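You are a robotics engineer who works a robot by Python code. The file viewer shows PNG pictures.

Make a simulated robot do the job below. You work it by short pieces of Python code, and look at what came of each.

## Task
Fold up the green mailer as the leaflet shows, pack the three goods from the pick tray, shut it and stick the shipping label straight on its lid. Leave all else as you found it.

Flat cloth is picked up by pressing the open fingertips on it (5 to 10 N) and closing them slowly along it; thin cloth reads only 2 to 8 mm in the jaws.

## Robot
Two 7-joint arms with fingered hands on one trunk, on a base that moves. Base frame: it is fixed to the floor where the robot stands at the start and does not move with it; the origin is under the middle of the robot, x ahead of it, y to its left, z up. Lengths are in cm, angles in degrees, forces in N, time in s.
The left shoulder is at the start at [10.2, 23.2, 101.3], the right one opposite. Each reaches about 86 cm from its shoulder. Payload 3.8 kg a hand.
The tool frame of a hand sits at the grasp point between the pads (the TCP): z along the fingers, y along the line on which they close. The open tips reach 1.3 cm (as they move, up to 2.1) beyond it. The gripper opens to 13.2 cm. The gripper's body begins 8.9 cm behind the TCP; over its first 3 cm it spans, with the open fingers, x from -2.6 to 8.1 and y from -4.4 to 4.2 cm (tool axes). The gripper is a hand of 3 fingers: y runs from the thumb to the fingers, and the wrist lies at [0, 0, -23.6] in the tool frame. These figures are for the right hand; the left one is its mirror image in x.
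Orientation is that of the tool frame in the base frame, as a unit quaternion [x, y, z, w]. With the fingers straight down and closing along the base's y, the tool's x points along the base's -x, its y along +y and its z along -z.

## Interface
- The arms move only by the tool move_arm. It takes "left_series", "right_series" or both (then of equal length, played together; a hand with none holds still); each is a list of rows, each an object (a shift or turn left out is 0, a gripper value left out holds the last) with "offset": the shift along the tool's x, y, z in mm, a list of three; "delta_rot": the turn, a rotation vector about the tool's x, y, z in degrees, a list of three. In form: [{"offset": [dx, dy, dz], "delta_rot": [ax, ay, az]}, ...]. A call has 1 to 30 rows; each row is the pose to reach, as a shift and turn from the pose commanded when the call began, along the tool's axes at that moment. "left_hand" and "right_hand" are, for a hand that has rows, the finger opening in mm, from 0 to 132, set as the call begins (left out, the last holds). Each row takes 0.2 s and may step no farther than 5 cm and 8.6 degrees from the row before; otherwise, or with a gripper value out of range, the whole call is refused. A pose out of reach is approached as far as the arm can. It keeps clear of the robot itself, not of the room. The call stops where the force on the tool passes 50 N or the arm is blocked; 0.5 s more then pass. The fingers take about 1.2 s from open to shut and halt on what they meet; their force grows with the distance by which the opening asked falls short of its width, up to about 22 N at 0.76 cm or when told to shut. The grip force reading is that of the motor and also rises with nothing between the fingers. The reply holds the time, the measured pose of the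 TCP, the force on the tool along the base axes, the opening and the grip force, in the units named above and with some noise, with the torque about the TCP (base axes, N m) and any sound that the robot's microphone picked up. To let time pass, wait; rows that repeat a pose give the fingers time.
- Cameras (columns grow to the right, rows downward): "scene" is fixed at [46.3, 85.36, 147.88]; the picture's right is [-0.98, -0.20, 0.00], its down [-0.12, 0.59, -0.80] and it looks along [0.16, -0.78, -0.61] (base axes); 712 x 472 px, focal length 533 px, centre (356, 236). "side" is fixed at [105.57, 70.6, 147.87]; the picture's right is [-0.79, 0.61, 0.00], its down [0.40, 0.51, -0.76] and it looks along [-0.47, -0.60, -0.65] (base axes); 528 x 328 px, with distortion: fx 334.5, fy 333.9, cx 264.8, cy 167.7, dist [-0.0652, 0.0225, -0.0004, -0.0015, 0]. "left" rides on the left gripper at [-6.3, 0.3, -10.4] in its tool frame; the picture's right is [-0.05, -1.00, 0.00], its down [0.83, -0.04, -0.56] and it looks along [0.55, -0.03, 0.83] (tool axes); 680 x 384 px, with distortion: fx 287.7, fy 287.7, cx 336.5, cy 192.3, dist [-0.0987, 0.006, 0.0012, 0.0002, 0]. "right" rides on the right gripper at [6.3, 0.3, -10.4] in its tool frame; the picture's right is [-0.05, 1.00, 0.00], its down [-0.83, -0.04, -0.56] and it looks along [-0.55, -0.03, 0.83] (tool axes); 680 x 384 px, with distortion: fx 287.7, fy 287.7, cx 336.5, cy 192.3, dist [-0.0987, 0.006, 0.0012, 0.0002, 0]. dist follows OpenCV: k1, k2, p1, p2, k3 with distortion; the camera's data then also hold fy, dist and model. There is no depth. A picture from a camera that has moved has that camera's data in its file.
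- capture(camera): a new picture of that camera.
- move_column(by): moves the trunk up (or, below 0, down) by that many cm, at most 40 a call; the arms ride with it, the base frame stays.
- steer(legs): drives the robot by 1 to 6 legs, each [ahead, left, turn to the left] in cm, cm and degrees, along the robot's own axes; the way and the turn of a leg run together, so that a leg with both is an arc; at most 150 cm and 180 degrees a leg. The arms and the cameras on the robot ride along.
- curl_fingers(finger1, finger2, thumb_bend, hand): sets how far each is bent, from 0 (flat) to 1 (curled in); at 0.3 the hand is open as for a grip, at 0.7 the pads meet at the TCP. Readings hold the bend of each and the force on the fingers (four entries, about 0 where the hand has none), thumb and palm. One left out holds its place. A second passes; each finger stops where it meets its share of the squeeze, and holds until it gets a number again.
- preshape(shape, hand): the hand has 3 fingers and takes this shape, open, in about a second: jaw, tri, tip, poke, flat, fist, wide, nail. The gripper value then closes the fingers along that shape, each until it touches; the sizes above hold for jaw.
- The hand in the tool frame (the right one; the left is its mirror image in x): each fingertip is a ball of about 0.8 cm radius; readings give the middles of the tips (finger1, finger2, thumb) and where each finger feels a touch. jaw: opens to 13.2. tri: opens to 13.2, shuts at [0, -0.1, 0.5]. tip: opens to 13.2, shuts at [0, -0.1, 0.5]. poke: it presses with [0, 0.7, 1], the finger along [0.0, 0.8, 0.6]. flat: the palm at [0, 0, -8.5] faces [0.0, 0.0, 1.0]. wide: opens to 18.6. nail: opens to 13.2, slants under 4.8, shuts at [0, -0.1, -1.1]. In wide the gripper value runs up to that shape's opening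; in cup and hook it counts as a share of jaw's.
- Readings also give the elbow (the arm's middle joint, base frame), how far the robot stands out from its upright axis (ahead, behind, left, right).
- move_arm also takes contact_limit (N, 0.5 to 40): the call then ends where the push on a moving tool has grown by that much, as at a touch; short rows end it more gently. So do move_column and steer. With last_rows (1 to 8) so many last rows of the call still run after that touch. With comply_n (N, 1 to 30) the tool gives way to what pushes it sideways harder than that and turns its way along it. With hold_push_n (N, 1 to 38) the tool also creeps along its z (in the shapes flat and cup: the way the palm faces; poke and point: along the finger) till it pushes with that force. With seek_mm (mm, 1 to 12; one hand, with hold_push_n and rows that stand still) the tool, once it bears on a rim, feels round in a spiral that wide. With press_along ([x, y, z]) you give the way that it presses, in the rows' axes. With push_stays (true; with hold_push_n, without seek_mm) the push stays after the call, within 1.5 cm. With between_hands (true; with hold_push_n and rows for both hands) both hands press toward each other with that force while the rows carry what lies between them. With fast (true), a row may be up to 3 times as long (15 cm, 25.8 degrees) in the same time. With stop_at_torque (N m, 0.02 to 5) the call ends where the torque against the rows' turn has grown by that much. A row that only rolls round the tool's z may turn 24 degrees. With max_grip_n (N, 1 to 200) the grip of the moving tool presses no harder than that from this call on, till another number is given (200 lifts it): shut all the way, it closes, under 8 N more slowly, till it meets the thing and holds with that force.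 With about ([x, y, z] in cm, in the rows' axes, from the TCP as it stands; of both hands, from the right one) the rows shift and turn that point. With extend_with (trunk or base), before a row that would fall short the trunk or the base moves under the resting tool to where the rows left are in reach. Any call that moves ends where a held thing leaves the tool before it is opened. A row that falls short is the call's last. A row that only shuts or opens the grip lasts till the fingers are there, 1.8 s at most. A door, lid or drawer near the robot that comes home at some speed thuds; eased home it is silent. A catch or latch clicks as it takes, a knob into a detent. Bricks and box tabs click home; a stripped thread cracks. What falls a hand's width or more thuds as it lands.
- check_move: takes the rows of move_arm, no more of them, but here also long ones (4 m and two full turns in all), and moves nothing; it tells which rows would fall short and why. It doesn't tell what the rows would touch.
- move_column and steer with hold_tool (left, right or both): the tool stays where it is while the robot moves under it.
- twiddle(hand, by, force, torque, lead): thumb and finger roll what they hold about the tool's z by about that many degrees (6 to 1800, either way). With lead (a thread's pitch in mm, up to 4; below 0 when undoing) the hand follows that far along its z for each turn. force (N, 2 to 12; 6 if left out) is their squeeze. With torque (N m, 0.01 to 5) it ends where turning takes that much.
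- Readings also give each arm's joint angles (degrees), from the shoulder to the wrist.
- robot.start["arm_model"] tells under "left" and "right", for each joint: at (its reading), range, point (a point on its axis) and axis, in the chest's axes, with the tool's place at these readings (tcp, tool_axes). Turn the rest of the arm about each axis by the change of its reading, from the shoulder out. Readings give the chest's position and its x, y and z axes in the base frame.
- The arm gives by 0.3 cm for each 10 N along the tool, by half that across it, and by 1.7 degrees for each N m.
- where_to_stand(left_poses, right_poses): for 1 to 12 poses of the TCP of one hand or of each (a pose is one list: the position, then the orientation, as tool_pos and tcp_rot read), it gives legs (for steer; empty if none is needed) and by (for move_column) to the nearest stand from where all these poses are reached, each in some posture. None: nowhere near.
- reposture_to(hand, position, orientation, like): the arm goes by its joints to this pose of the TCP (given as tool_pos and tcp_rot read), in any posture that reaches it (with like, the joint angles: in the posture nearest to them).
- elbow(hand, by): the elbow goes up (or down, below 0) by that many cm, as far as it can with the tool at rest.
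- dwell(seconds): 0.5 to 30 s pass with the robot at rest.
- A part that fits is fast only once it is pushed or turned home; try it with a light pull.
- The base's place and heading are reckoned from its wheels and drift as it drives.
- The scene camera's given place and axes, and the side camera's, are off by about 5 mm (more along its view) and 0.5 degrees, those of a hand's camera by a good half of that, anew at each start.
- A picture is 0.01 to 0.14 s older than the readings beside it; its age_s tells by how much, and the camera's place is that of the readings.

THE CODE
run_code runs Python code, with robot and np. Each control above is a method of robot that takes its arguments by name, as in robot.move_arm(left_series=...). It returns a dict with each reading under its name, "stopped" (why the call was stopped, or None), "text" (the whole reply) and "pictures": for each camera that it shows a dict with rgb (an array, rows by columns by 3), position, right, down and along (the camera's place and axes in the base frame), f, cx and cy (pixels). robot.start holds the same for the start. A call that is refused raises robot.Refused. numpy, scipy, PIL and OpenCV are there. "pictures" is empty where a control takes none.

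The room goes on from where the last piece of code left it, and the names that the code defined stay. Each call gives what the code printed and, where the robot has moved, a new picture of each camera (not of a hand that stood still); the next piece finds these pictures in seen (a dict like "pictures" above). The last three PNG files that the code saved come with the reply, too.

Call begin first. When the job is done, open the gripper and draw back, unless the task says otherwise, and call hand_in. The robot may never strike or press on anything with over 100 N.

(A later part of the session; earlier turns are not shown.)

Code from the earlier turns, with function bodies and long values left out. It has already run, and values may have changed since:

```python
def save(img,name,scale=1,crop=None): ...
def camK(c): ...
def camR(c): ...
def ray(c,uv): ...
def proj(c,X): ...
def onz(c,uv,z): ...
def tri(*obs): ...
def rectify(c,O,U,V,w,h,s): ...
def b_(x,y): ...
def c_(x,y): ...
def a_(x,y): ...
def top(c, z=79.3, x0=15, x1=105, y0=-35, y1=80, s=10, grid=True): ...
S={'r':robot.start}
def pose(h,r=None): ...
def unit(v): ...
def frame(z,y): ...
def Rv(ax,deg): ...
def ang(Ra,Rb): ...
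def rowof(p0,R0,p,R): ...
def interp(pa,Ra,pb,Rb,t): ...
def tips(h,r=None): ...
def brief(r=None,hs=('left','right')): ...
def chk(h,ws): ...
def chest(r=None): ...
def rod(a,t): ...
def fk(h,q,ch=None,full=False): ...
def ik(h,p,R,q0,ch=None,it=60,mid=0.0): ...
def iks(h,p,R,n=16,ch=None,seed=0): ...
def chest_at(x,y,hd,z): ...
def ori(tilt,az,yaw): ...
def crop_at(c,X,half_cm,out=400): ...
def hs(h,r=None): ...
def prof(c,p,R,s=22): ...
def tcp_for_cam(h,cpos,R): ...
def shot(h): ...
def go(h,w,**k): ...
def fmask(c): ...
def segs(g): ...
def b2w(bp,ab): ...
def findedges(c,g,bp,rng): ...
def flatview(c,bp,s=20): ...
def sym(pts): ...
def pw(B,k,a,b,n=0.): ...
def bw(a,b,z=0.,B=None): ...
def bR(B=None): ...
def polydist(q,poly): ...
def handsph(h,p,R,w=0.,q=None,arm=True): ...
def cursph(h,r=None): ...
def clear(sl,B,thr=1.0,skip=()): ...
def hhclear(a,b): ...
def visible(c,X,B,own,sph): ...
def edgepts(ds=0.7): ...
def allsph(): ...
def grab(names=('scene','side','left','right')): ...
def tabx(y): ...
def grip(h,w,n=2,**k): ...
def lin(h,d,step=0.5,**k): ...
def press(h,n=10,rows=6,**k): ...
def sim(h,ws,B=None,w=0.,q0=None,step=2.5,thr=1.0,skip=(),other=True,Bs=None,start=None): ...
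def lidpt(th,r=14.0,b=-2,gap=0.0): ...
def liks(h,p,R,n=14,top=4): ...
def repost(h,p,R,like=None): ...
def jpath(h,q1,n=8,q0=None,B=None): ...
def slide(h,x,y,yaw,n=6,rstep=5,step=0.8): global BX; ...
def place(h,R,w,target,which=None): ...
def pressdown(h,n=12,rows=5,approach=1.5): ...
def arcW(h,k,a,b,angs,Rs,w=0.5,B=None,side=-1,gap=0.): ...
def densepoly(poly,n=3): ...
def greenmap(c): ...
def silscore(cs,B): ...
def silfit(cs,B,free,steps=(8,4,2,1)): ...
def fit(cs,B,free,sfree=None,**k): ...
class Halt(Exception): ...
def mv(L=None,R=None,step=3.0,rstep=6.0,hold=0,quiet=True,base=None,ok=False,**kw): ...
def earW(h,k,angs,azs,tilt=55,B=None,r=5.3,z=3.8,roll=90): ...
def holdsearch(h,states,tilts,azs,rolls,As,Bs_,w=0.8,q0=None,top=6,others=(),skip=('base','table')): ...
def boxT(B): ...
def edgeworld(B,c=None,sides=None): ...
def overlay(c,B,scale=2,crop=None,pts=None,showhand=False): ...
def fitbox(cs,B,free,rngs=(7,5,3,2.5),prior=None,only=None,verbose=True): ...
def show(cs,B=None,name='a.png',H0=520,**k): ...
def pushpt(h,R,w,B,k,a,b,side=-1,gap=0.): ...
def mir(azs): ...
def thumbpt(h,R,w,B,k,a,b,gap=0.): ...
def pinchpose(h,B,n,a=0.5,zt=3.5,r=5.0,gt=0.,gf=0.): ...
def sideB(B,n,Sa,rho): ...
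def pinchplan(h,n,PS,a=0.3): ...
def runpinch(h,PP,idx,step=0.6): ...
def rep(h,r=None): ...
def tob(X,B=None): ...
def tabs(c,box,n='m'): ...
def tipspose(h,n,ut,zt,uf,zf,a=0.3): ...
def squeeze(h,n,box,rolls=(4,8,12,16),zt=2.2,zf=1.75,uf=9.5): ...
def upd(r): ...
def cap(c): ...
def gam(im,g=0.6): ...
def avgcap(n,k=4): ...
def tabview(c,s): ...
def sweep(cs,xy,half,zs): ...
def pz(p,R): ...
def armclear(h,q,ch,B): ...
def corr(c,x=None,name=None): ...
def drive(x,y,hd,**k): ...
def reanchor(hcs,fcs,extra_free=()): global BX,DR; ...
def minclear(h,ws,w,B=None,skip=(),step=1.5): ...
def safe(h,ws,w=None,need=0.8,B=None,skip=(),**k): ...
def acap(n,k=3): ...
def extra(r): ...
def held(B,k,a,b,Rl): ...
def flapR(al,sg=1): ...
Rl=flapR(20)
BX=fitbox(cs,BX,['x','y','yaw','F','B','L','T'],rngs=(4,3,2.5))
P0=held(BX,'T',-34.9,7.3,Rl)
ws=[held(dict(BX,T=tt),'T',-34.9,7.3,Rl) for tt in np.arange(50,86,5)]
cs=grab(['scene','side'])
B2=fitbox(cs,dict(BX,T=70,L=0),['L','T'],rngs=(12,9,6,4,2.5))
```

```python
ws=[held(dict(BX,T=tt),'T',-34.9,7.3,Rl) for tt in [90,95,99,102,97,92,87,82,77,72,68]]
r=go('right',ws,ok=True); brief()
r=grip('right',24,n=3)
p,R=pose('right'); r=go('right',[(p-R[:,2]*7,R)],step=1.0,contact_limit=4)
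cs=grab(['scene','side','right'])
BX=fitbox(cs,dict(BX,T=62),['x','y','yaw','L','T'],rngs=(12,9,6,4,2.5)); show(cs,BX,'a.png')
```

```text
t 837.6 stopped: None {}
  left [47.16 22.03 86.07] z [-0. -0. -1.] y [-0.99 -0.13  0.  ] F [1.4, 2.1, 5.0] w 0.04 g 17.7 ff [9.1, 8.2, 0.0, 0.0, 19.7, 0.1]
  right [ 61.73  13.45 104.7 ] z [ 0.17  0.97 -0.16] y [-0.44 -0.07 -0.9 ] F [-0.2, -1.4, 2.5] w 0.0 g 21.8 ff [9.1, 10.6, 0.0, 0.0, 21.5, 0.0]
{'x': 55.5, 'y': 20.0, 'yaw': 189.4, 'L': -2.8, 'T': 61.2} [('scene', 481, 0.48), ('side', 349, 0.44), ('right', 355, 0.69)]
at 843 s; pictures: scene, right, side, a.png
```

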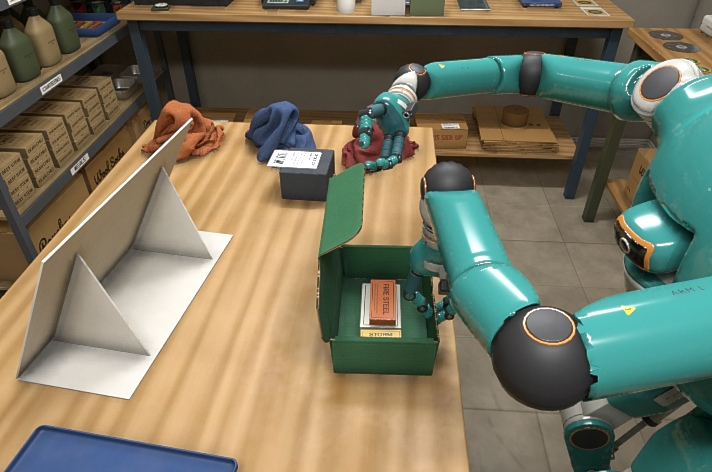

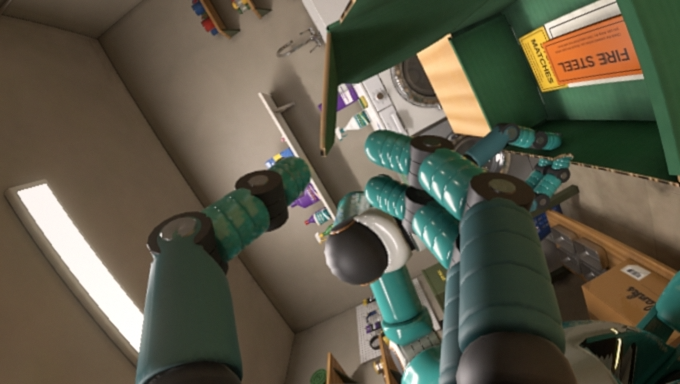

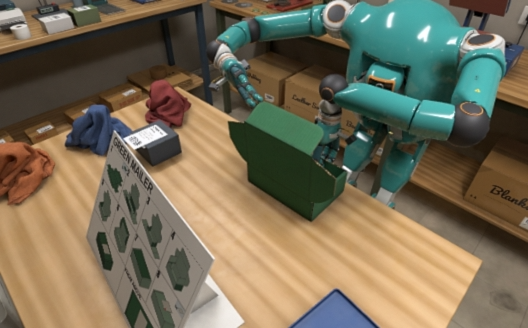

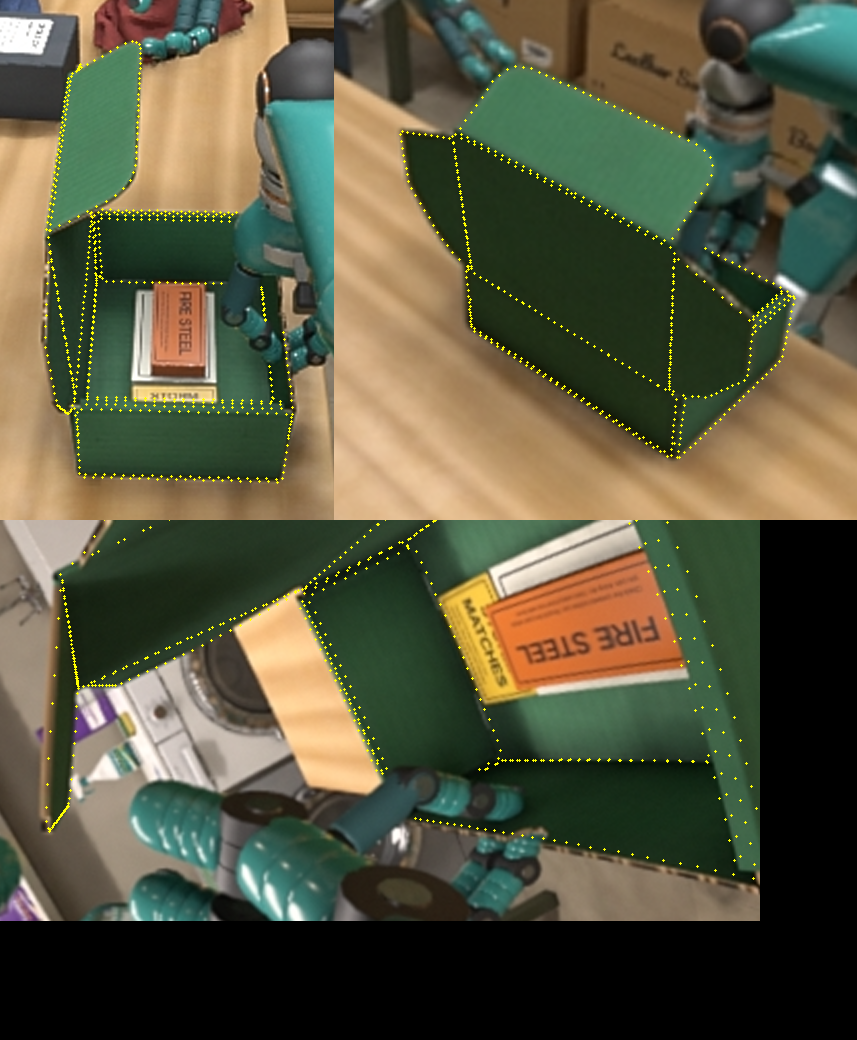

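```python
cl=acap('left',2); sc=acap('scene',3); cr=acap('right',2)
save(cl['rgb'],'a.png',2); save(sc['rgb'],'b.png',6,crop=(335,250,445,360)); save(cr['rgb'],'c.png',5,crop=(480,0,680,130))
```

```text
at 843 s; pictures: a.png, b.png, c.png
```

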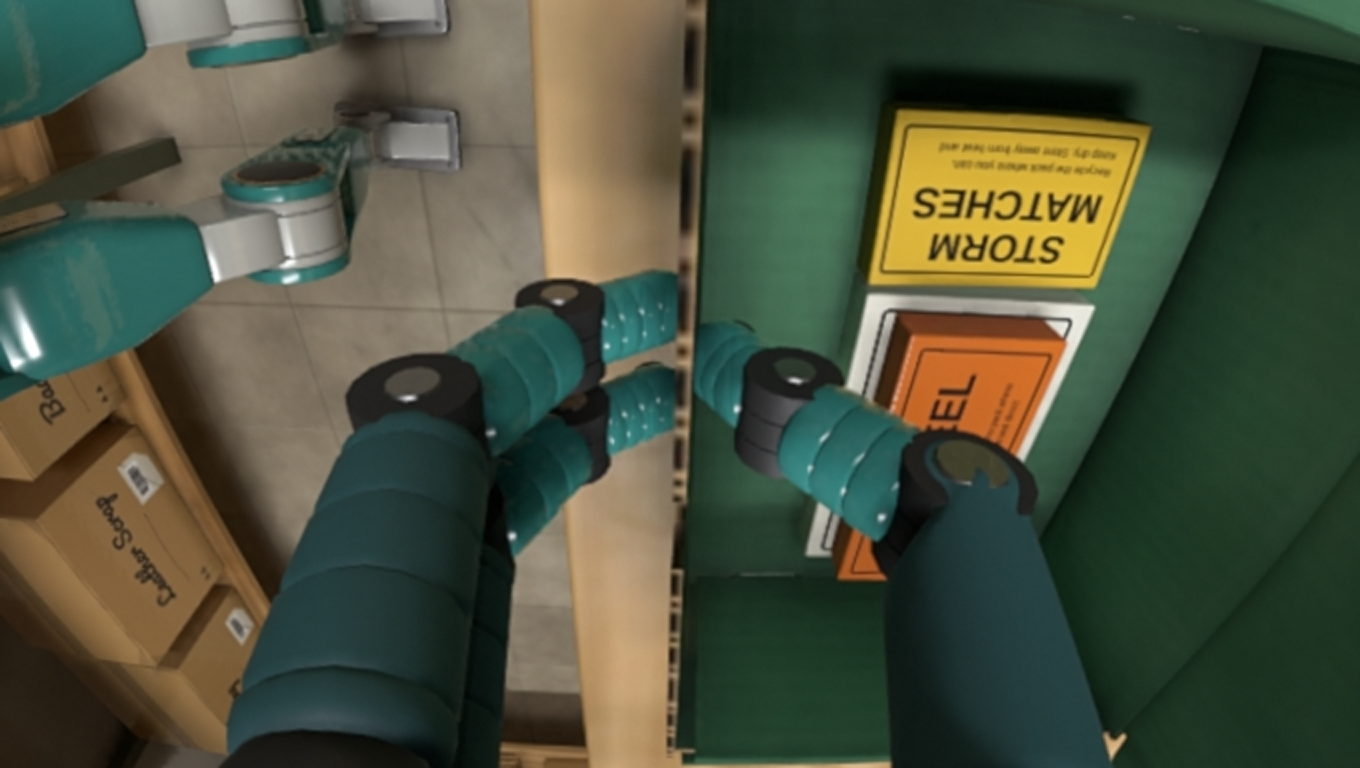

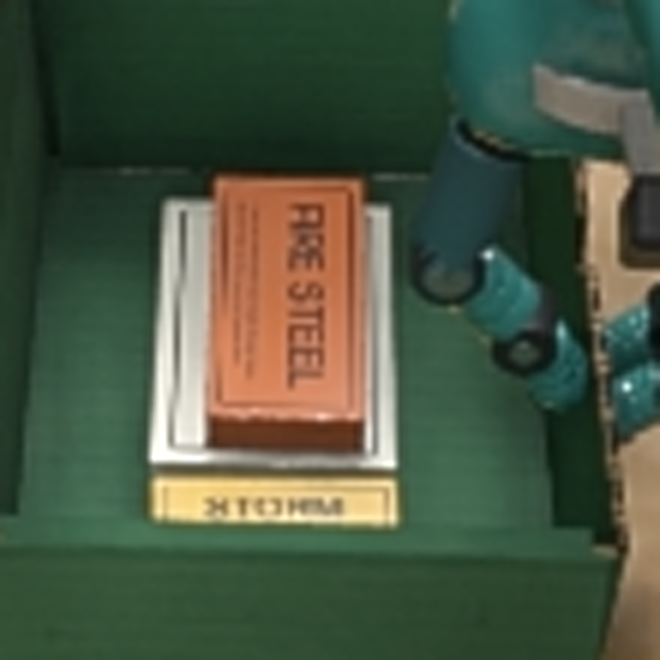

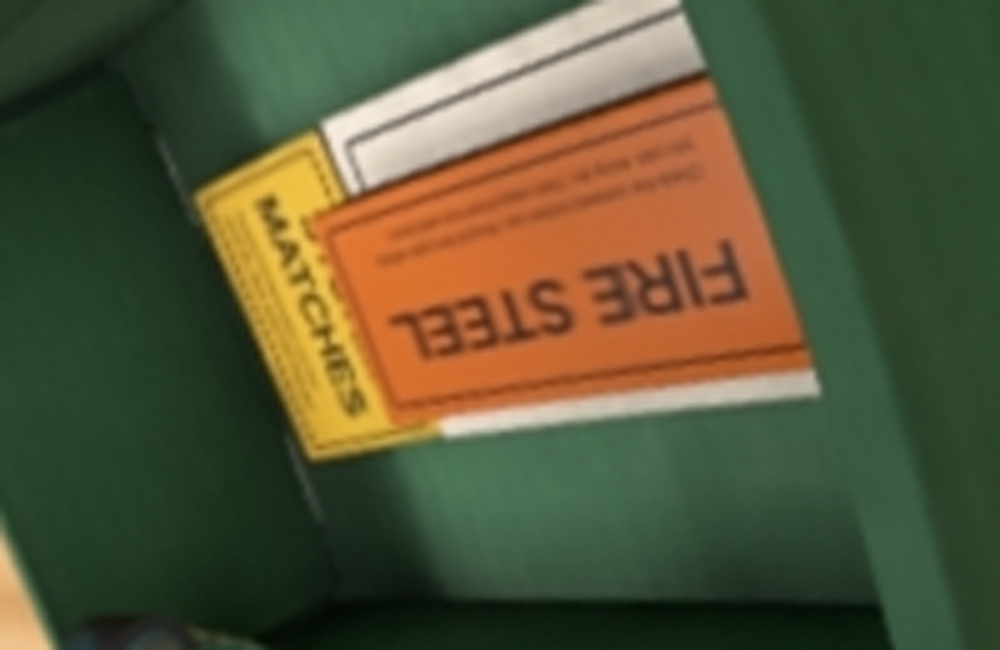

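```python
cs=grab(['scene','side','left','right'])
BX=fitbox(cs,BX,['x','y','yaw','L','T','B'],rngs=(4,3,2.5))
def wingpose(B,k,w,rho,al=25,a=-24.3,d=4.9,sg=1):
    s=1 if k=='Wp' else -1
    z=np.array([np.sin(np.radians(al)),-s*np.cos(np.radians(al)),0]); y=np.array([0,0,sg*1.]); Rl=np.column_stack([np.cross(y,z),y,z])
    return (pw(dict(B,**{k:w}),k,a,s*(10.55+d),0), boxT(dict(B,**{k:rho}))[k][0]@Rl)
for al in (20,35):
    print('al',al); ws=[];Bs=[]
    P0=wingpose(BX,'Wp',0,10,al); ws.append((P0[0]-P0[1][:,2]*5,P0[1])); Bs.append(BX)
    for w,rho in ((0,10),(30,35),(60,58),(90,78),(110,88),(126,95)):
        ws.append(wingpose(BX,'Wp',w,rho,al)); Bs.append(dict(BX,Wp=w))
    sim('right',ws,w=0.3,Bs=Bs,thr=2)
    print(chk('right',ws)[:200])
```

```text
{'x': 55.6, 'y': 20.1, 'yaw': 189.5, 'L': -4.1, 'T': 61.4, 'B': 88.7} [('scene', 479, 0.46), ('side', 354, 0.47), ('left', 159, 0.24), ('right', 356, 0.78)]
al 20
0 [67.   1.6 98.6] err 0.0 margin 42 [ 83  64 -60  58 -25  73   8] {'Wp': ('f2tip', 1.6)} 
1 [66.9  6.3 96.8] err 0.0 margin 44 [ 83  61 -61  61 -26  66   9] {'Wp': ('f2tip', -0.1)} 
2 [64.3  6.5 97.1] err 0.0 margin 43 [ 81  79 -68 100 -35  21  32] {'Wp': ('f2tip', -0.0)} 
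3 [62.3  7.9 97.2] err 0.0 margin 19 [ 128   76 -128  122  -19  -27   41] {'Wp': ('thtip', 0.1)} 
4 [61.2 10.2 97.3] err 0.0 margin 14 [ 123   65 -115  130   11  -61   27] {'Wp': ('thtip', -0.0)} 
5 [61.1 11.9 97.3] err 0.0 margin 15 [ 118   56 -105  127   21  -77   26] {'Wp': ('thtip', -0.2)} 
6 [61.5 13.2 97.2] err 0.0 margin 21 [ 117   49 -102  123   26  -86   27] {'Wp': ('thtip', -0.3)} ('palm', 'wrist', 2.7)
every row is in reach
right fingertips at the last pose, as now bent (base frame): [[61.4, 15.3, 95.9], [62.4, 15.4, 98.1], [62.2, 11.1, 97.1]]
al 35
0 [67.1  2.2 99.7] err 0.0 margin 40 [ 94  65 -67  60 -37  74  18] {'Wp': ('f2tip', 1.1)} 
1 [66.9  6.3 96.8] err 0.0 margin 42 [ 92  61 -68  63 -38  68  19] {'Wp': ('f2tip', -0.1)} 
2 [64.3  6.5 97.1] err 0.0 margin 46 [ 96  78 -78  98 -55  33  58] {'Wp': ('f2tip', -0.0)} 
3 [62.3  7.9 97.2] err 0.0 margin 26 [ 106   79  -89  118 -120   32  141] {'Wp': ('thtip', 0.1)} 
4 [61.2 10.2 97.3] err 0.0 margin 7 [  93   66  -68  124 -137   69  165] {'Wp': ('thtip', -0.0)} 
5 [61.1 11.9 97.3] err 0.0 margin 3 [  89   54  -60  121 -143   87  169] {'Wp': ('thtip', -0.2)} 
6 [61.5 13.2 97.2] err 0.0 margin 0 [  89   46  -58  117 -147   97  171] {'Wp': ('thtip', -0.3)} ('wrist', 'fore', 2.6)
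every row is in reach
right fingertips at the last pose, as now bent (base frame): [[61.1, 15.3, 96.0], [62.6, 15.4, 97.8], [62.1, 11.1, 97.0]]
at 843 s; pictures: scene, side
```

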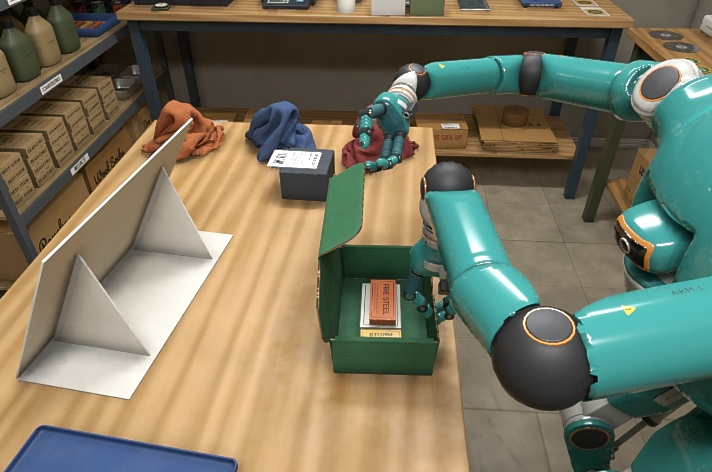

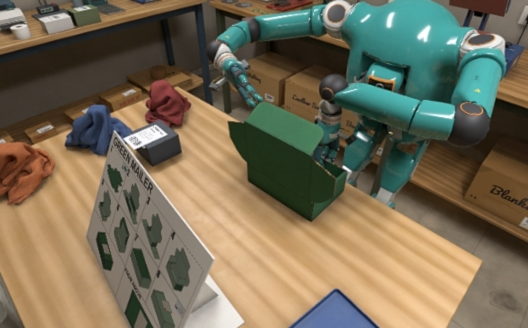

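```python
def wingR(h,tilt=65,yawb=8):
    s=1 if h=='right' else -1
    Rb_=bR(); ah,bh=Rb_[:,0],Rb_[:,1]
    hz=-s*bh*np.cos(np.radians(yawb))+ah*np.sin(np.radians(yawb))
    z=hz*np.sin(np.radians(tilt))-np.array([0,0,1])*np.cos(np.radians(tilt))
    return frame(z,[0,0,-1])
def wingpath(h,angs,B,R,wj=3.0,a=-24.6,d0=5.8,dl=9,gap=0.):
    k='Wp' if h=='right' else 'Wm'; s=1 if h=='right' else -1; ws=[];Bs=[]
    for w in angs:
        Bt=dict(B,**{k:w}); Bt['L']=B['L']+(dl*np.sin(np.pi*w/75) if 0<w<75 else 0)
        ws.append((thumbpt(h,R,wj,Bt,k,a,s*(10.55+d0-0.8*np.radians(max(w,0))),gap),R)); Bs.append(Bt)
    return ws,Bs
print(bR())
Rw=wingR('right'); print(np.round(Rw,2))
ws,Bs=wingpath('right',[0,20,40,60,90,110,126],BX,Rw)
w0,_=wingpath('right',[0],BX,Rw,gap=1.5)
pre=[(w0[0][0]+bR()[:,1]*6+[0,0,3],Rw),w0[0]]
sim('right',pre+ws,w=3.0,Bs=[BX,BX]+Bs,thr=2); print(chk('right',pre+ws)[:200]); print(minclear('right',pre,3.0))
```

```text
[[-0.99  0.16  0.  ]
 [-0.16 -0.99  0.  ]
 [ 0.    0.    1.  ]]
[[ 0.95  0.13 -0.27]
 [ 0.3  -0.4   0.86]
 [ 0.   -0.91 -0.42]]
0 [70.9 -1.5 98. ] err 4.9 margin 0 [  99   40  -51    2  -48  112 -106] {} 
1 [69.9  4.5 95. ] err 4.3 margin 0 [  98   35  -52    2  -48  106 -106] {'Wp': ('thtip', 1.6)} 
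2 [68.4  4.2 95.1] err 1.6 margin 3 [  96   36  -53    6  -46  106 -105] {'Wp': ('thtip', 0.1)} 
3 [65.4  4.  95.2] err 0.0 margin 12 [ 86  48 -51  36 -42  95 -95] {'Wp': ('thtip', 0.0)} 
4 [63.2  4.5 95.1] err 0.0 margin 26 [ 82  54 -50  50 -40  89 -91] {'Wp': ('thtip', 0.0)} 
5 [62.4  5.6 95.2] err 0.0 margin 29 [ 81  55 -51  55 -39  86 -89] {'Wp': ('thtip', 0.0)} 
6 [62.1  8.  95.6] err 0.0 margin 32 [ 82  54 -52  58 -39  83 -87] {'Wp': ('thtip', 0.0)} 
7 [62.   9.5 95.6] err 0.0 margin 34 [ 83  53 -53  59 -39  81 -86] {'Wp': ('thtip', 0.0)} 
8 [62.3 10.6 95.6] err 0.0 margin 34 [ 84  51 -53  57 -39  80 -86] {'L': ('f1tip', 1.3), 'Wp': ('thtip', 0.0)} 
right hand would fall short: row 1, 2, 3 (row 1: the arm is stretched; short by 3.6 cm and 10.0 degrees; another posture of the arm reaches the last pose; with extend_with the robot looks for a place 
('Wp', 'f1tip', 1.5)
at 843 s; pictures: scene, side
```

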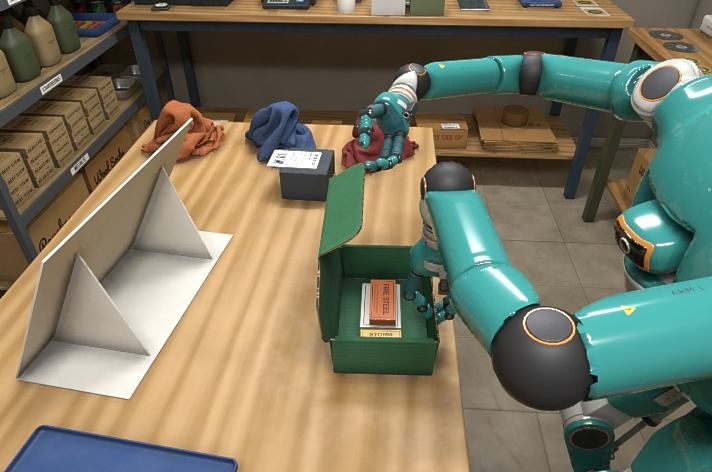

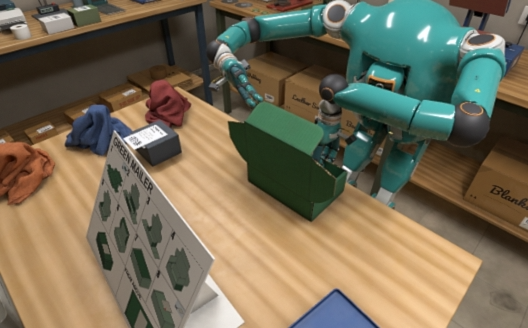

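```python
Rw=wingR('right',65,-10)
ws,Bs=wingpath('right',[0,20,40,60,90,110,126],BX,Rw,wj=4.0)
w0,_=wingpath('right',[0],BX,Rw,wj=4.0,gap=1.2)
p,R=pose('right')
pre=[(bw(-4,24,21),Rw),(w0[0][0]+bR()[:,1]*4.5+[0,0,2],Rw),w0[0]]
sim('right',pre+ws,w=4.0,Bs=[BX]*3+Bs,thr=2); t=chk('right',pre+ws); print(t[:200]); print(minclear('right',pre,4.0))
if t.startswith('every'):
    r=safe('right',pre,w=4.0,need=0.6,step=1.5,hold=1)
    r=pressdown('left',12,rows=5,approach=0)
    cs=grab(['scene','side','left','right']); show(cs,BX,'a.png'); print(np.round([tob(t) for t in tips('right')],2))
```

```text
0 [ 63.5  -3.  101.1] err 0.0 margin 39 [ 70  70 -36  71 -41  75 -75] {} 
1 [69.9 -0.3 96.5] err 0.0 margin 33 [ 80  56 -43  45 -44  81 -84] {} 
2 [69.1  4.1 94.5] err 0.0 margin 37 [ 78  54 -45  53 -45  74 -82] {'Wp': ('thmid', 0.9)} 
3 [68.   3.9 94.6] err 0.0 margin 43 [ 76  57 -45  58 -44  72 -80] {'Wp': ('thmid', -0.1)} 
4 [64.9  3.7 94.8] err 0.0 margin 46 [ 71  62 -44  70 -43  67 -77] {'Wp': ('thtip', 0.1)} 
5 [62.8  4.2 94.6] err 0.0 margin 52 [ 68  65 -43  77 -42  63 -76] {'Wp': ('thtip', 0.0)} 
6 [62.   5.4 94.8] err 0.0 margin 54 [ 68  65 -44  81 -43  60 -74] {'Wp': ('thtip', 0.0)} 
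7 [61.7  7.7 95.2] err 0.0 margin 57 [ 70  64 -45  83 -45  57 -71] {'Wp': ('thtip', 0.0)} 
8 [61.6  9.2 95.2] err 0.0 margin 59 [ 71  63 -46  83 -46  56 -70] {'Wp': ('thtip', 0.0)} 
9 [61.9 10.3 95.1] err 0.0 margin 59 [ 72  62 -47  83 -46  55 -69] {'Wp': ('thtip', 0.0)} 
every row is in reach
right fingertips at the last pose, as now bent (base frame): [[63.2, 10.1, 93.1], [60.8, 10.1, 93.1], [62.0, 11.8, 96.9]]
('Wp', 'thmid', 0.9)
left pressing: tips z [85.49 85.44 85.67] F [0.0, 1.54, 10.48] ff [10.0, 9.4, 0.0, 0.1, 19.9, 0.0] None
[[-11.9   18.5   11.6 ]
 [ -9.52  18.11  11.61]
 [-11.09  16.11  16.86]]
at 848 s; pictures: scene, right, side, a.png
```

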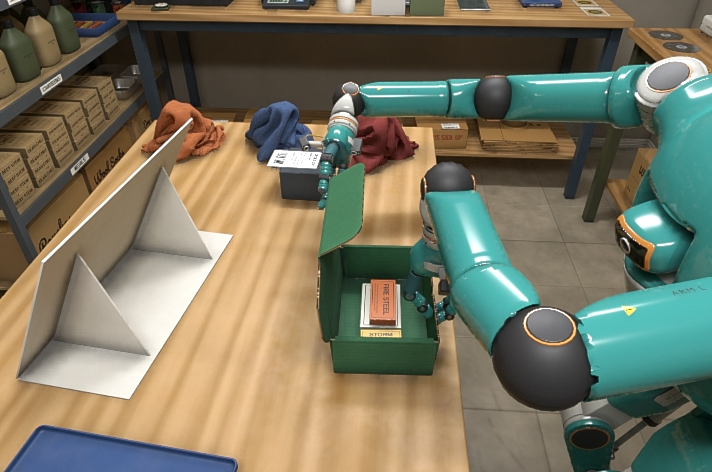

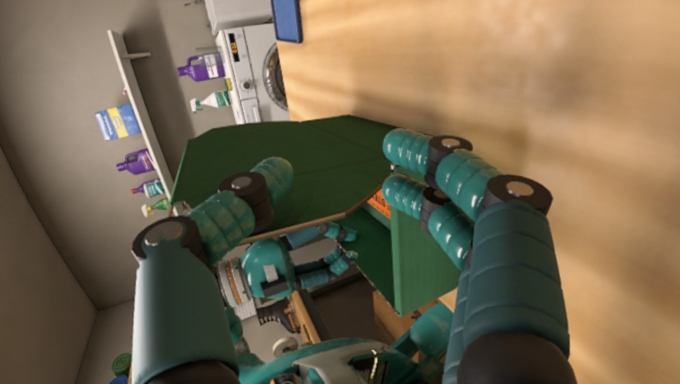

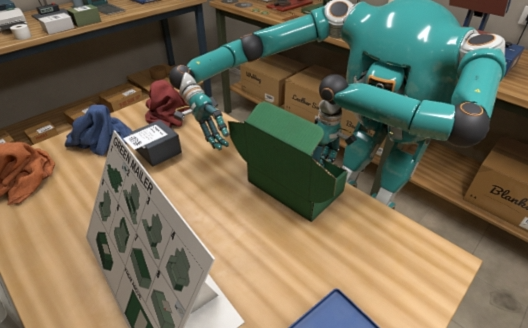

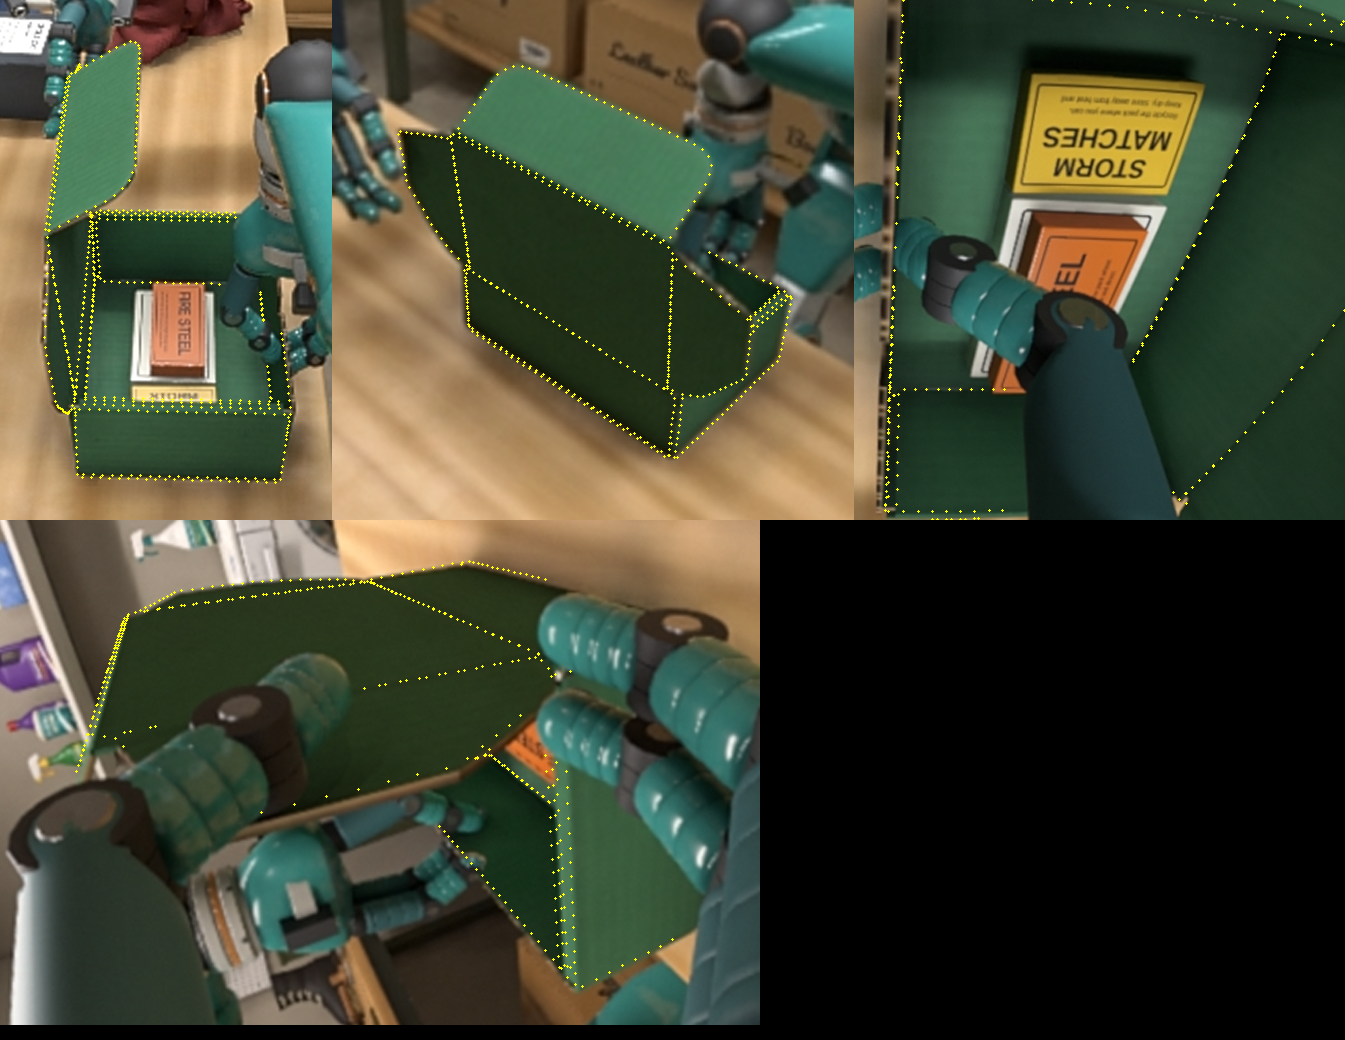

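```python
B0=dict(BX)
ws,Bs=wingpath('right',list(np.arange(0,61,6)),B0,Rw,wj=4.0)
r=go('right',ws,step=0.7,contact_limit=10); brief(); print(S['r'].get('right_touch'))
cs=grab(['scene','side','right'])
B2=fitbox(cs,dict(Bs[-1]),['L','Wp'],rngs=(20,14,9,6,4,2.5)); show(cs,B2,'a.png')
```

```text
t 852.4 stopped: None {}
  left [46.83 21.96 85.82] z [-0. -0. -1.] y [-0.99 -0.12  0.  ] F [-4.8, 1.3, 11.3] w 0.08 g 18.2 ff [10.1, 10.4, 0.0, 0.0, 18.0, 0.0]
  right [61.8   5.13 94.79] z [ 0.01  0.91 -0.42] y [-0.   -0.42 -0.91] F [2.4, -1.7, 0.9] w 4.1 g 0.1 ff [0.0, 0.0, 0.0, 0.1, 2.8, 0.0]
[None, None, [-0.64, -2.8, 0.52]]
{'L': 10.2, 'Wp': 51.4} [('scene', 187, 0.52), ('side', 202, 0.85), ('right', 167, 1.37)]
at 852 s; pictures: scene, right, side, a.png
```

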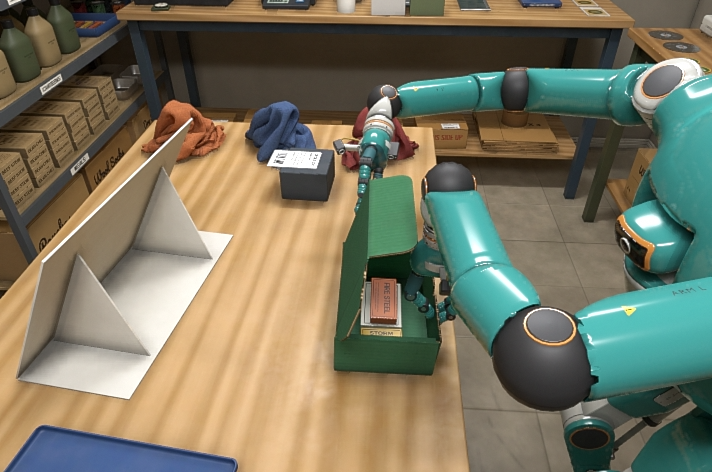

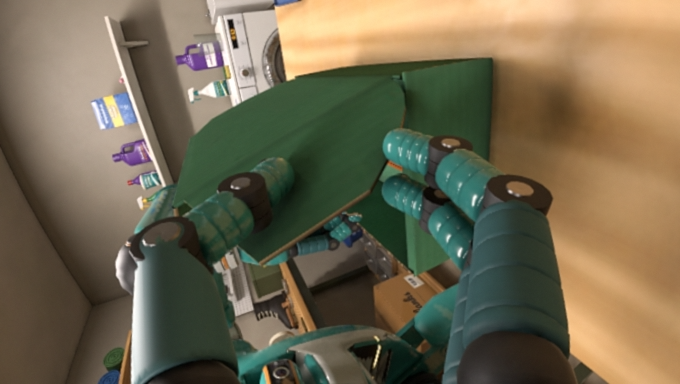

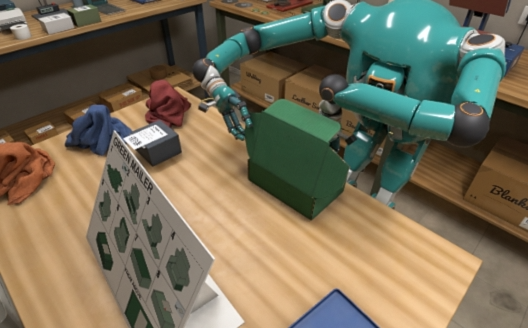

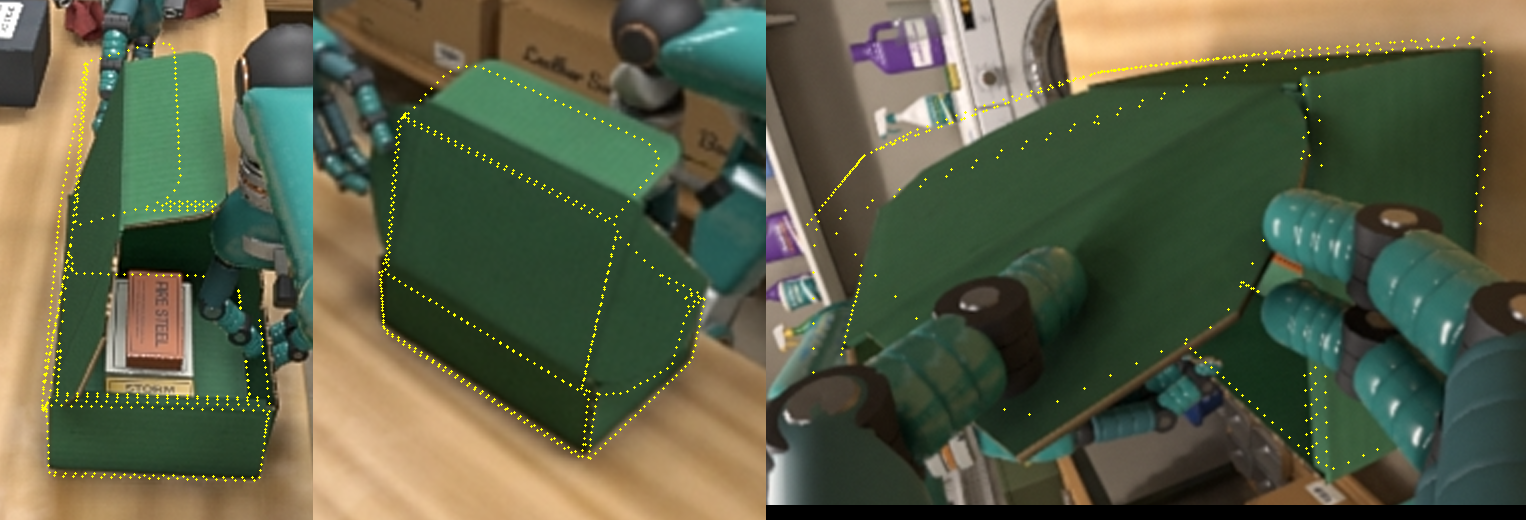

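```python
cs=grab(['scene','side','right','left'])
B2=fitbox(cs,dict(B0,L=18,Wp=30),['L','Wp','T'],rngs=(14,9,6,4,2.5))
B2=fitbox(cs,B2,['x','y','yaw','ry','L','Wp','T','B'],rngs=(6,4,2.5)); show(cs,B2,'a.png')
th=tips('right')[2]; Rk,t=boxT(B2)['Wp']; print('thumb in wing coords',np.round(Rk.T@(th-t),2)); print(clear(cursph('left'),B2,4))
```

```text
{'L': 21.9, 'Wp': 24.2, 'T': 49.5} [('scene', 304, 0.47), ('side', 238, 0.85), ('right', 188, 1.7), ('left', 78, 0.74)]
{'x': 55.8, 'y': 19.8, 'yaw': 189.5, 'ry': 4.4, 'L': 12.8, 'Wp': 21.4, 'T': 61.4, 'B': 90.6} [('scene', 367, 0.52), ('side', 359, 0.28), ('right', 214, 1.11), ('left', 161, 0.49)]
thumb in wing coords [-24.69  13.88  -0.85]
[('F', 'f1tip', -0.2), ('T', 'wrist', 0.4)]
at 852 s; pictures: a.png
```

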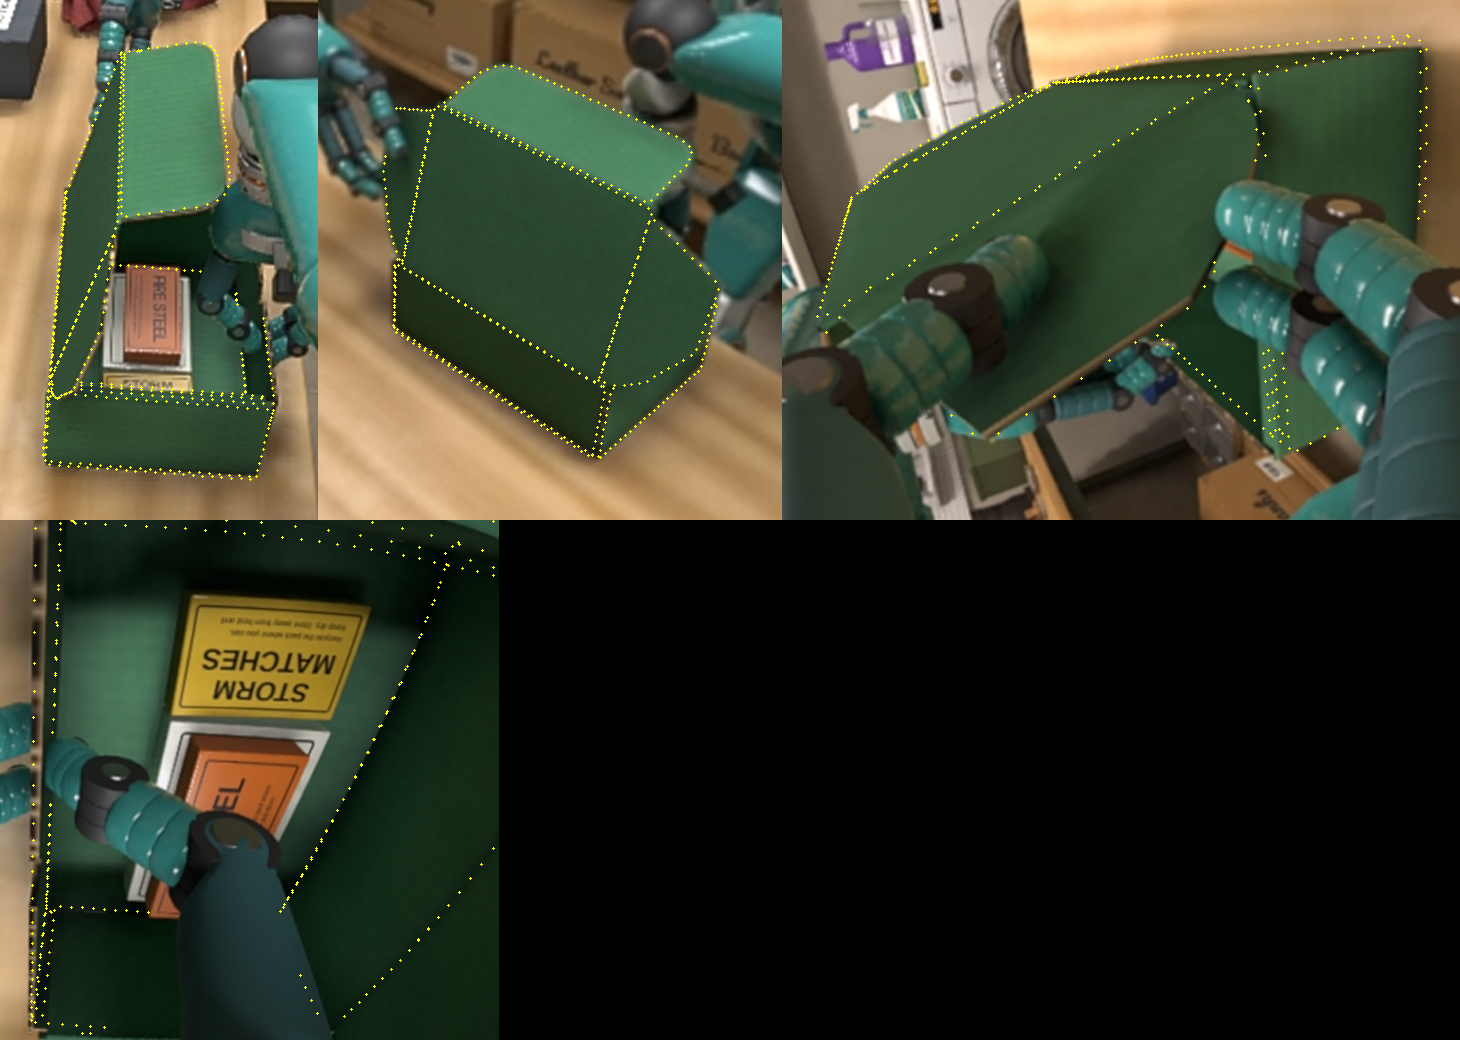

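```python
p,R=pose('right')
w0,_=wingpath('right',[0],B0,Rw,wj=4.0,gap=1.5)
r=go('right',[(p-bR()[:,0]*3+bR()[:,1]*0.3,Rw),(w0[0][0],Rw)],step=0.4)
r=go('right',[(w0[0][0]+bR()[:,1]*6+[0,0,2],Rw)],step=1.0); brief()
cs=grab(['scene','side','right','left'])
BX=fitbox(cs,dict(B0),['x','y','yaw','L','Wp','T','B'],rngs=(9,6,4,2.5)); show(cs,BX,'a.png')
```

```text
t 858.5 stopped: None {}
  left [47.16 21.96 85.87] z [-0. -0. -1.] y [-0.99 -0.13  0.  ] F [0.9, 1.4, 11.4] w 0.09 g 17.9 ff [9.8, 9.4, 0.0, 0.0, 20.8, 0.0]
  right [70.49 -1.77 96.58] z [ 0.    0.91 -0.43] y [-0.01 -0.43 -0.91] F [0.0, -0.5, 0.2] w 3.86 g 0.0 ff [0.0, 0.0, 0.0, 0.0, 0.0, 0.1]
{'x': 55.6, 'y': 19.9, 'yaw': 189.4, 'L': -1.5, 'Wp': 238.7, 'T': 46.7, 'B': 93.7} [('scene', 313, 0.43), ('side', 307, 0.44), ('right', 295, 0.97), ('left', 147, 0.26)]
at 858 s; pictures: scene, right, side, a.png
```

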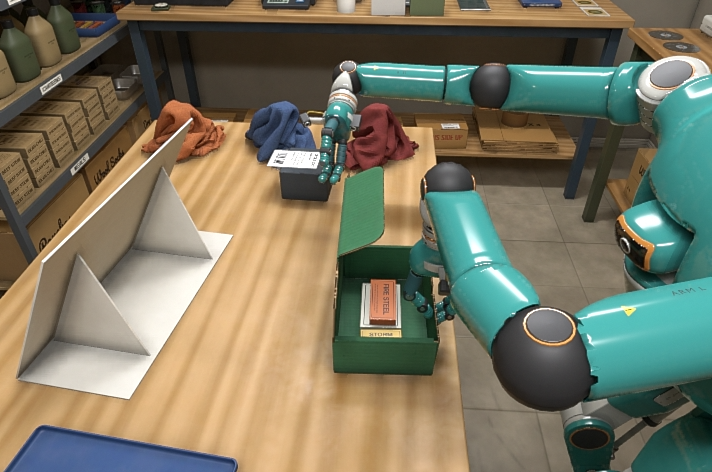

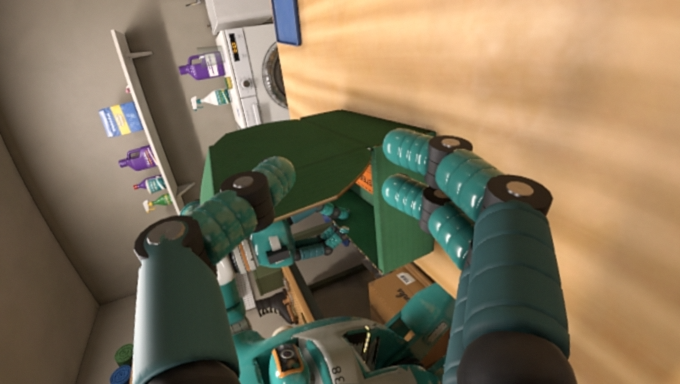

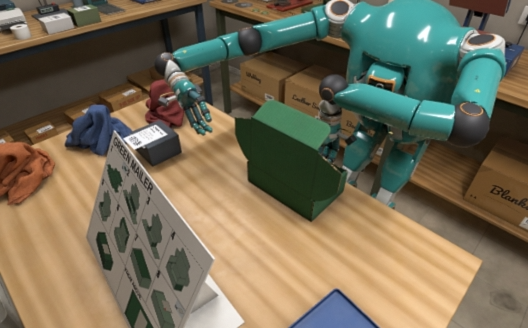

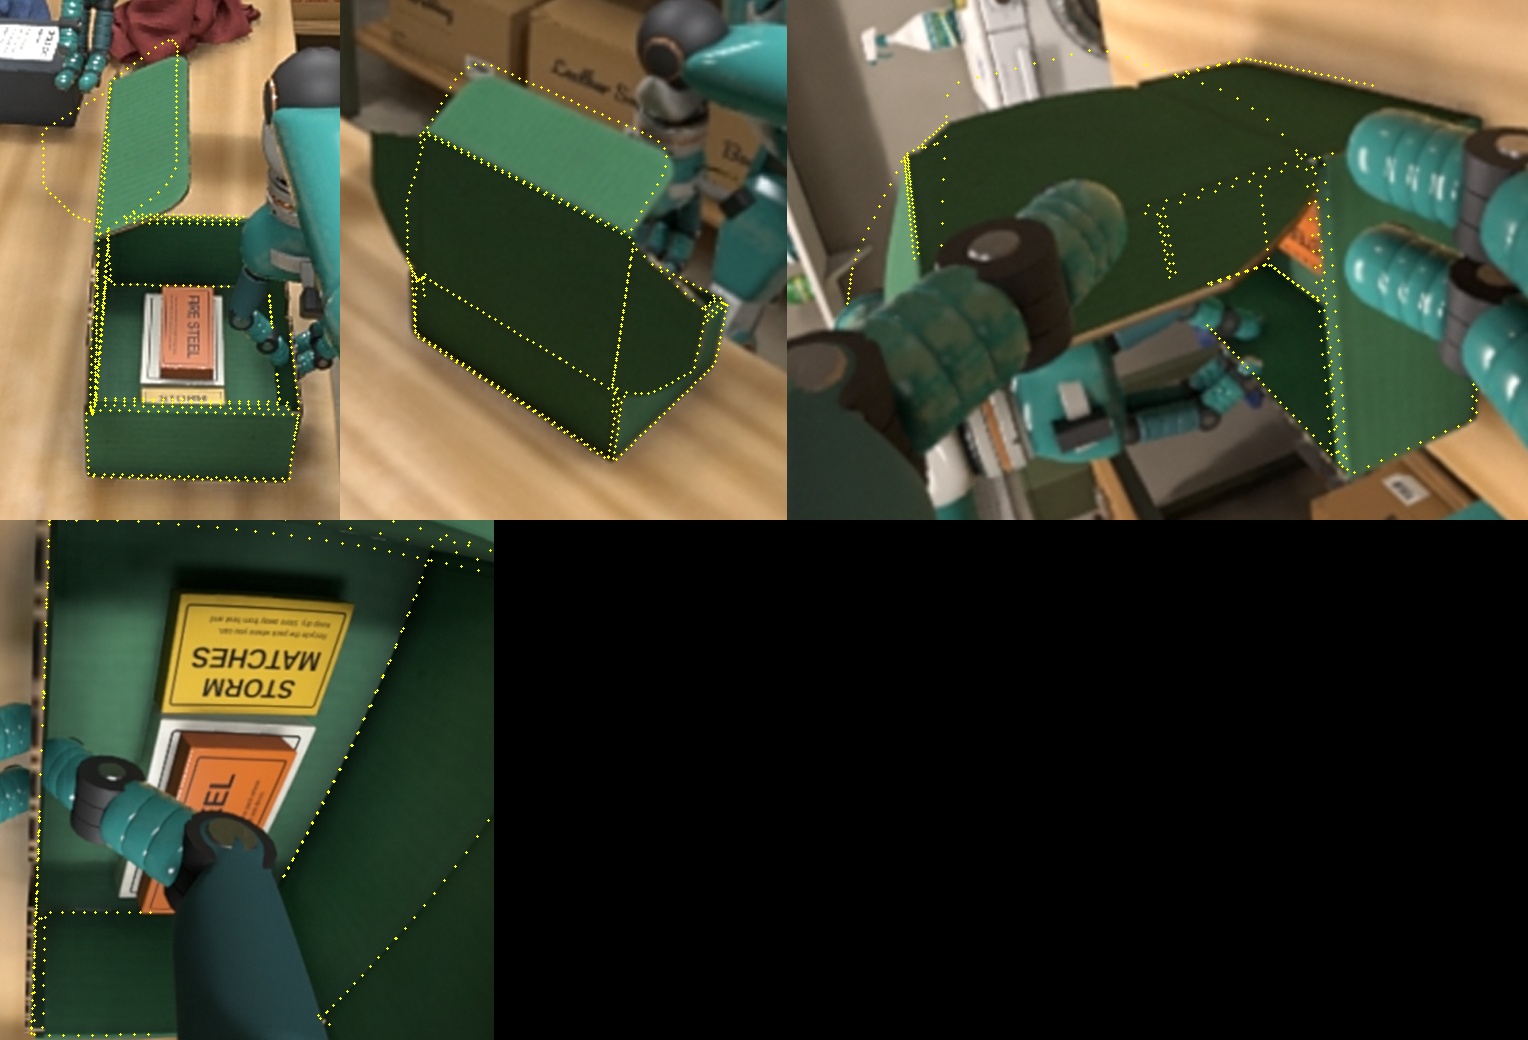

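```python
B2=dict(B0,L=4,Wp=2,B=89.5)
B2=fitbox(cs,B2,['L'],rngs=(9,6,4,2.5))
BX=fitbox(cs,B2,['x','y','yaw','L','Wp','T','B'],rngs=(4,3,2.5)); show(cs,BX,'a.png')
```

```text
{'L': 4.5} [('scene', 369, 0.42), ('side', 338, 0.54), ('right', 332, 1.6), ('left', 120, 0.51)]
{'x': 55.6, 'y': 19.9, 'yaw': 189.4, 'L': 3.9, 'Wp': 9.7, 'T': 58.5, 'B': 89.9} [('scene', 355, 0.47), ('side', 339, 0.31), ('right', 338, 1.27), ('left', 123, 0.34)]
at 858 s; pictures: a.png
```

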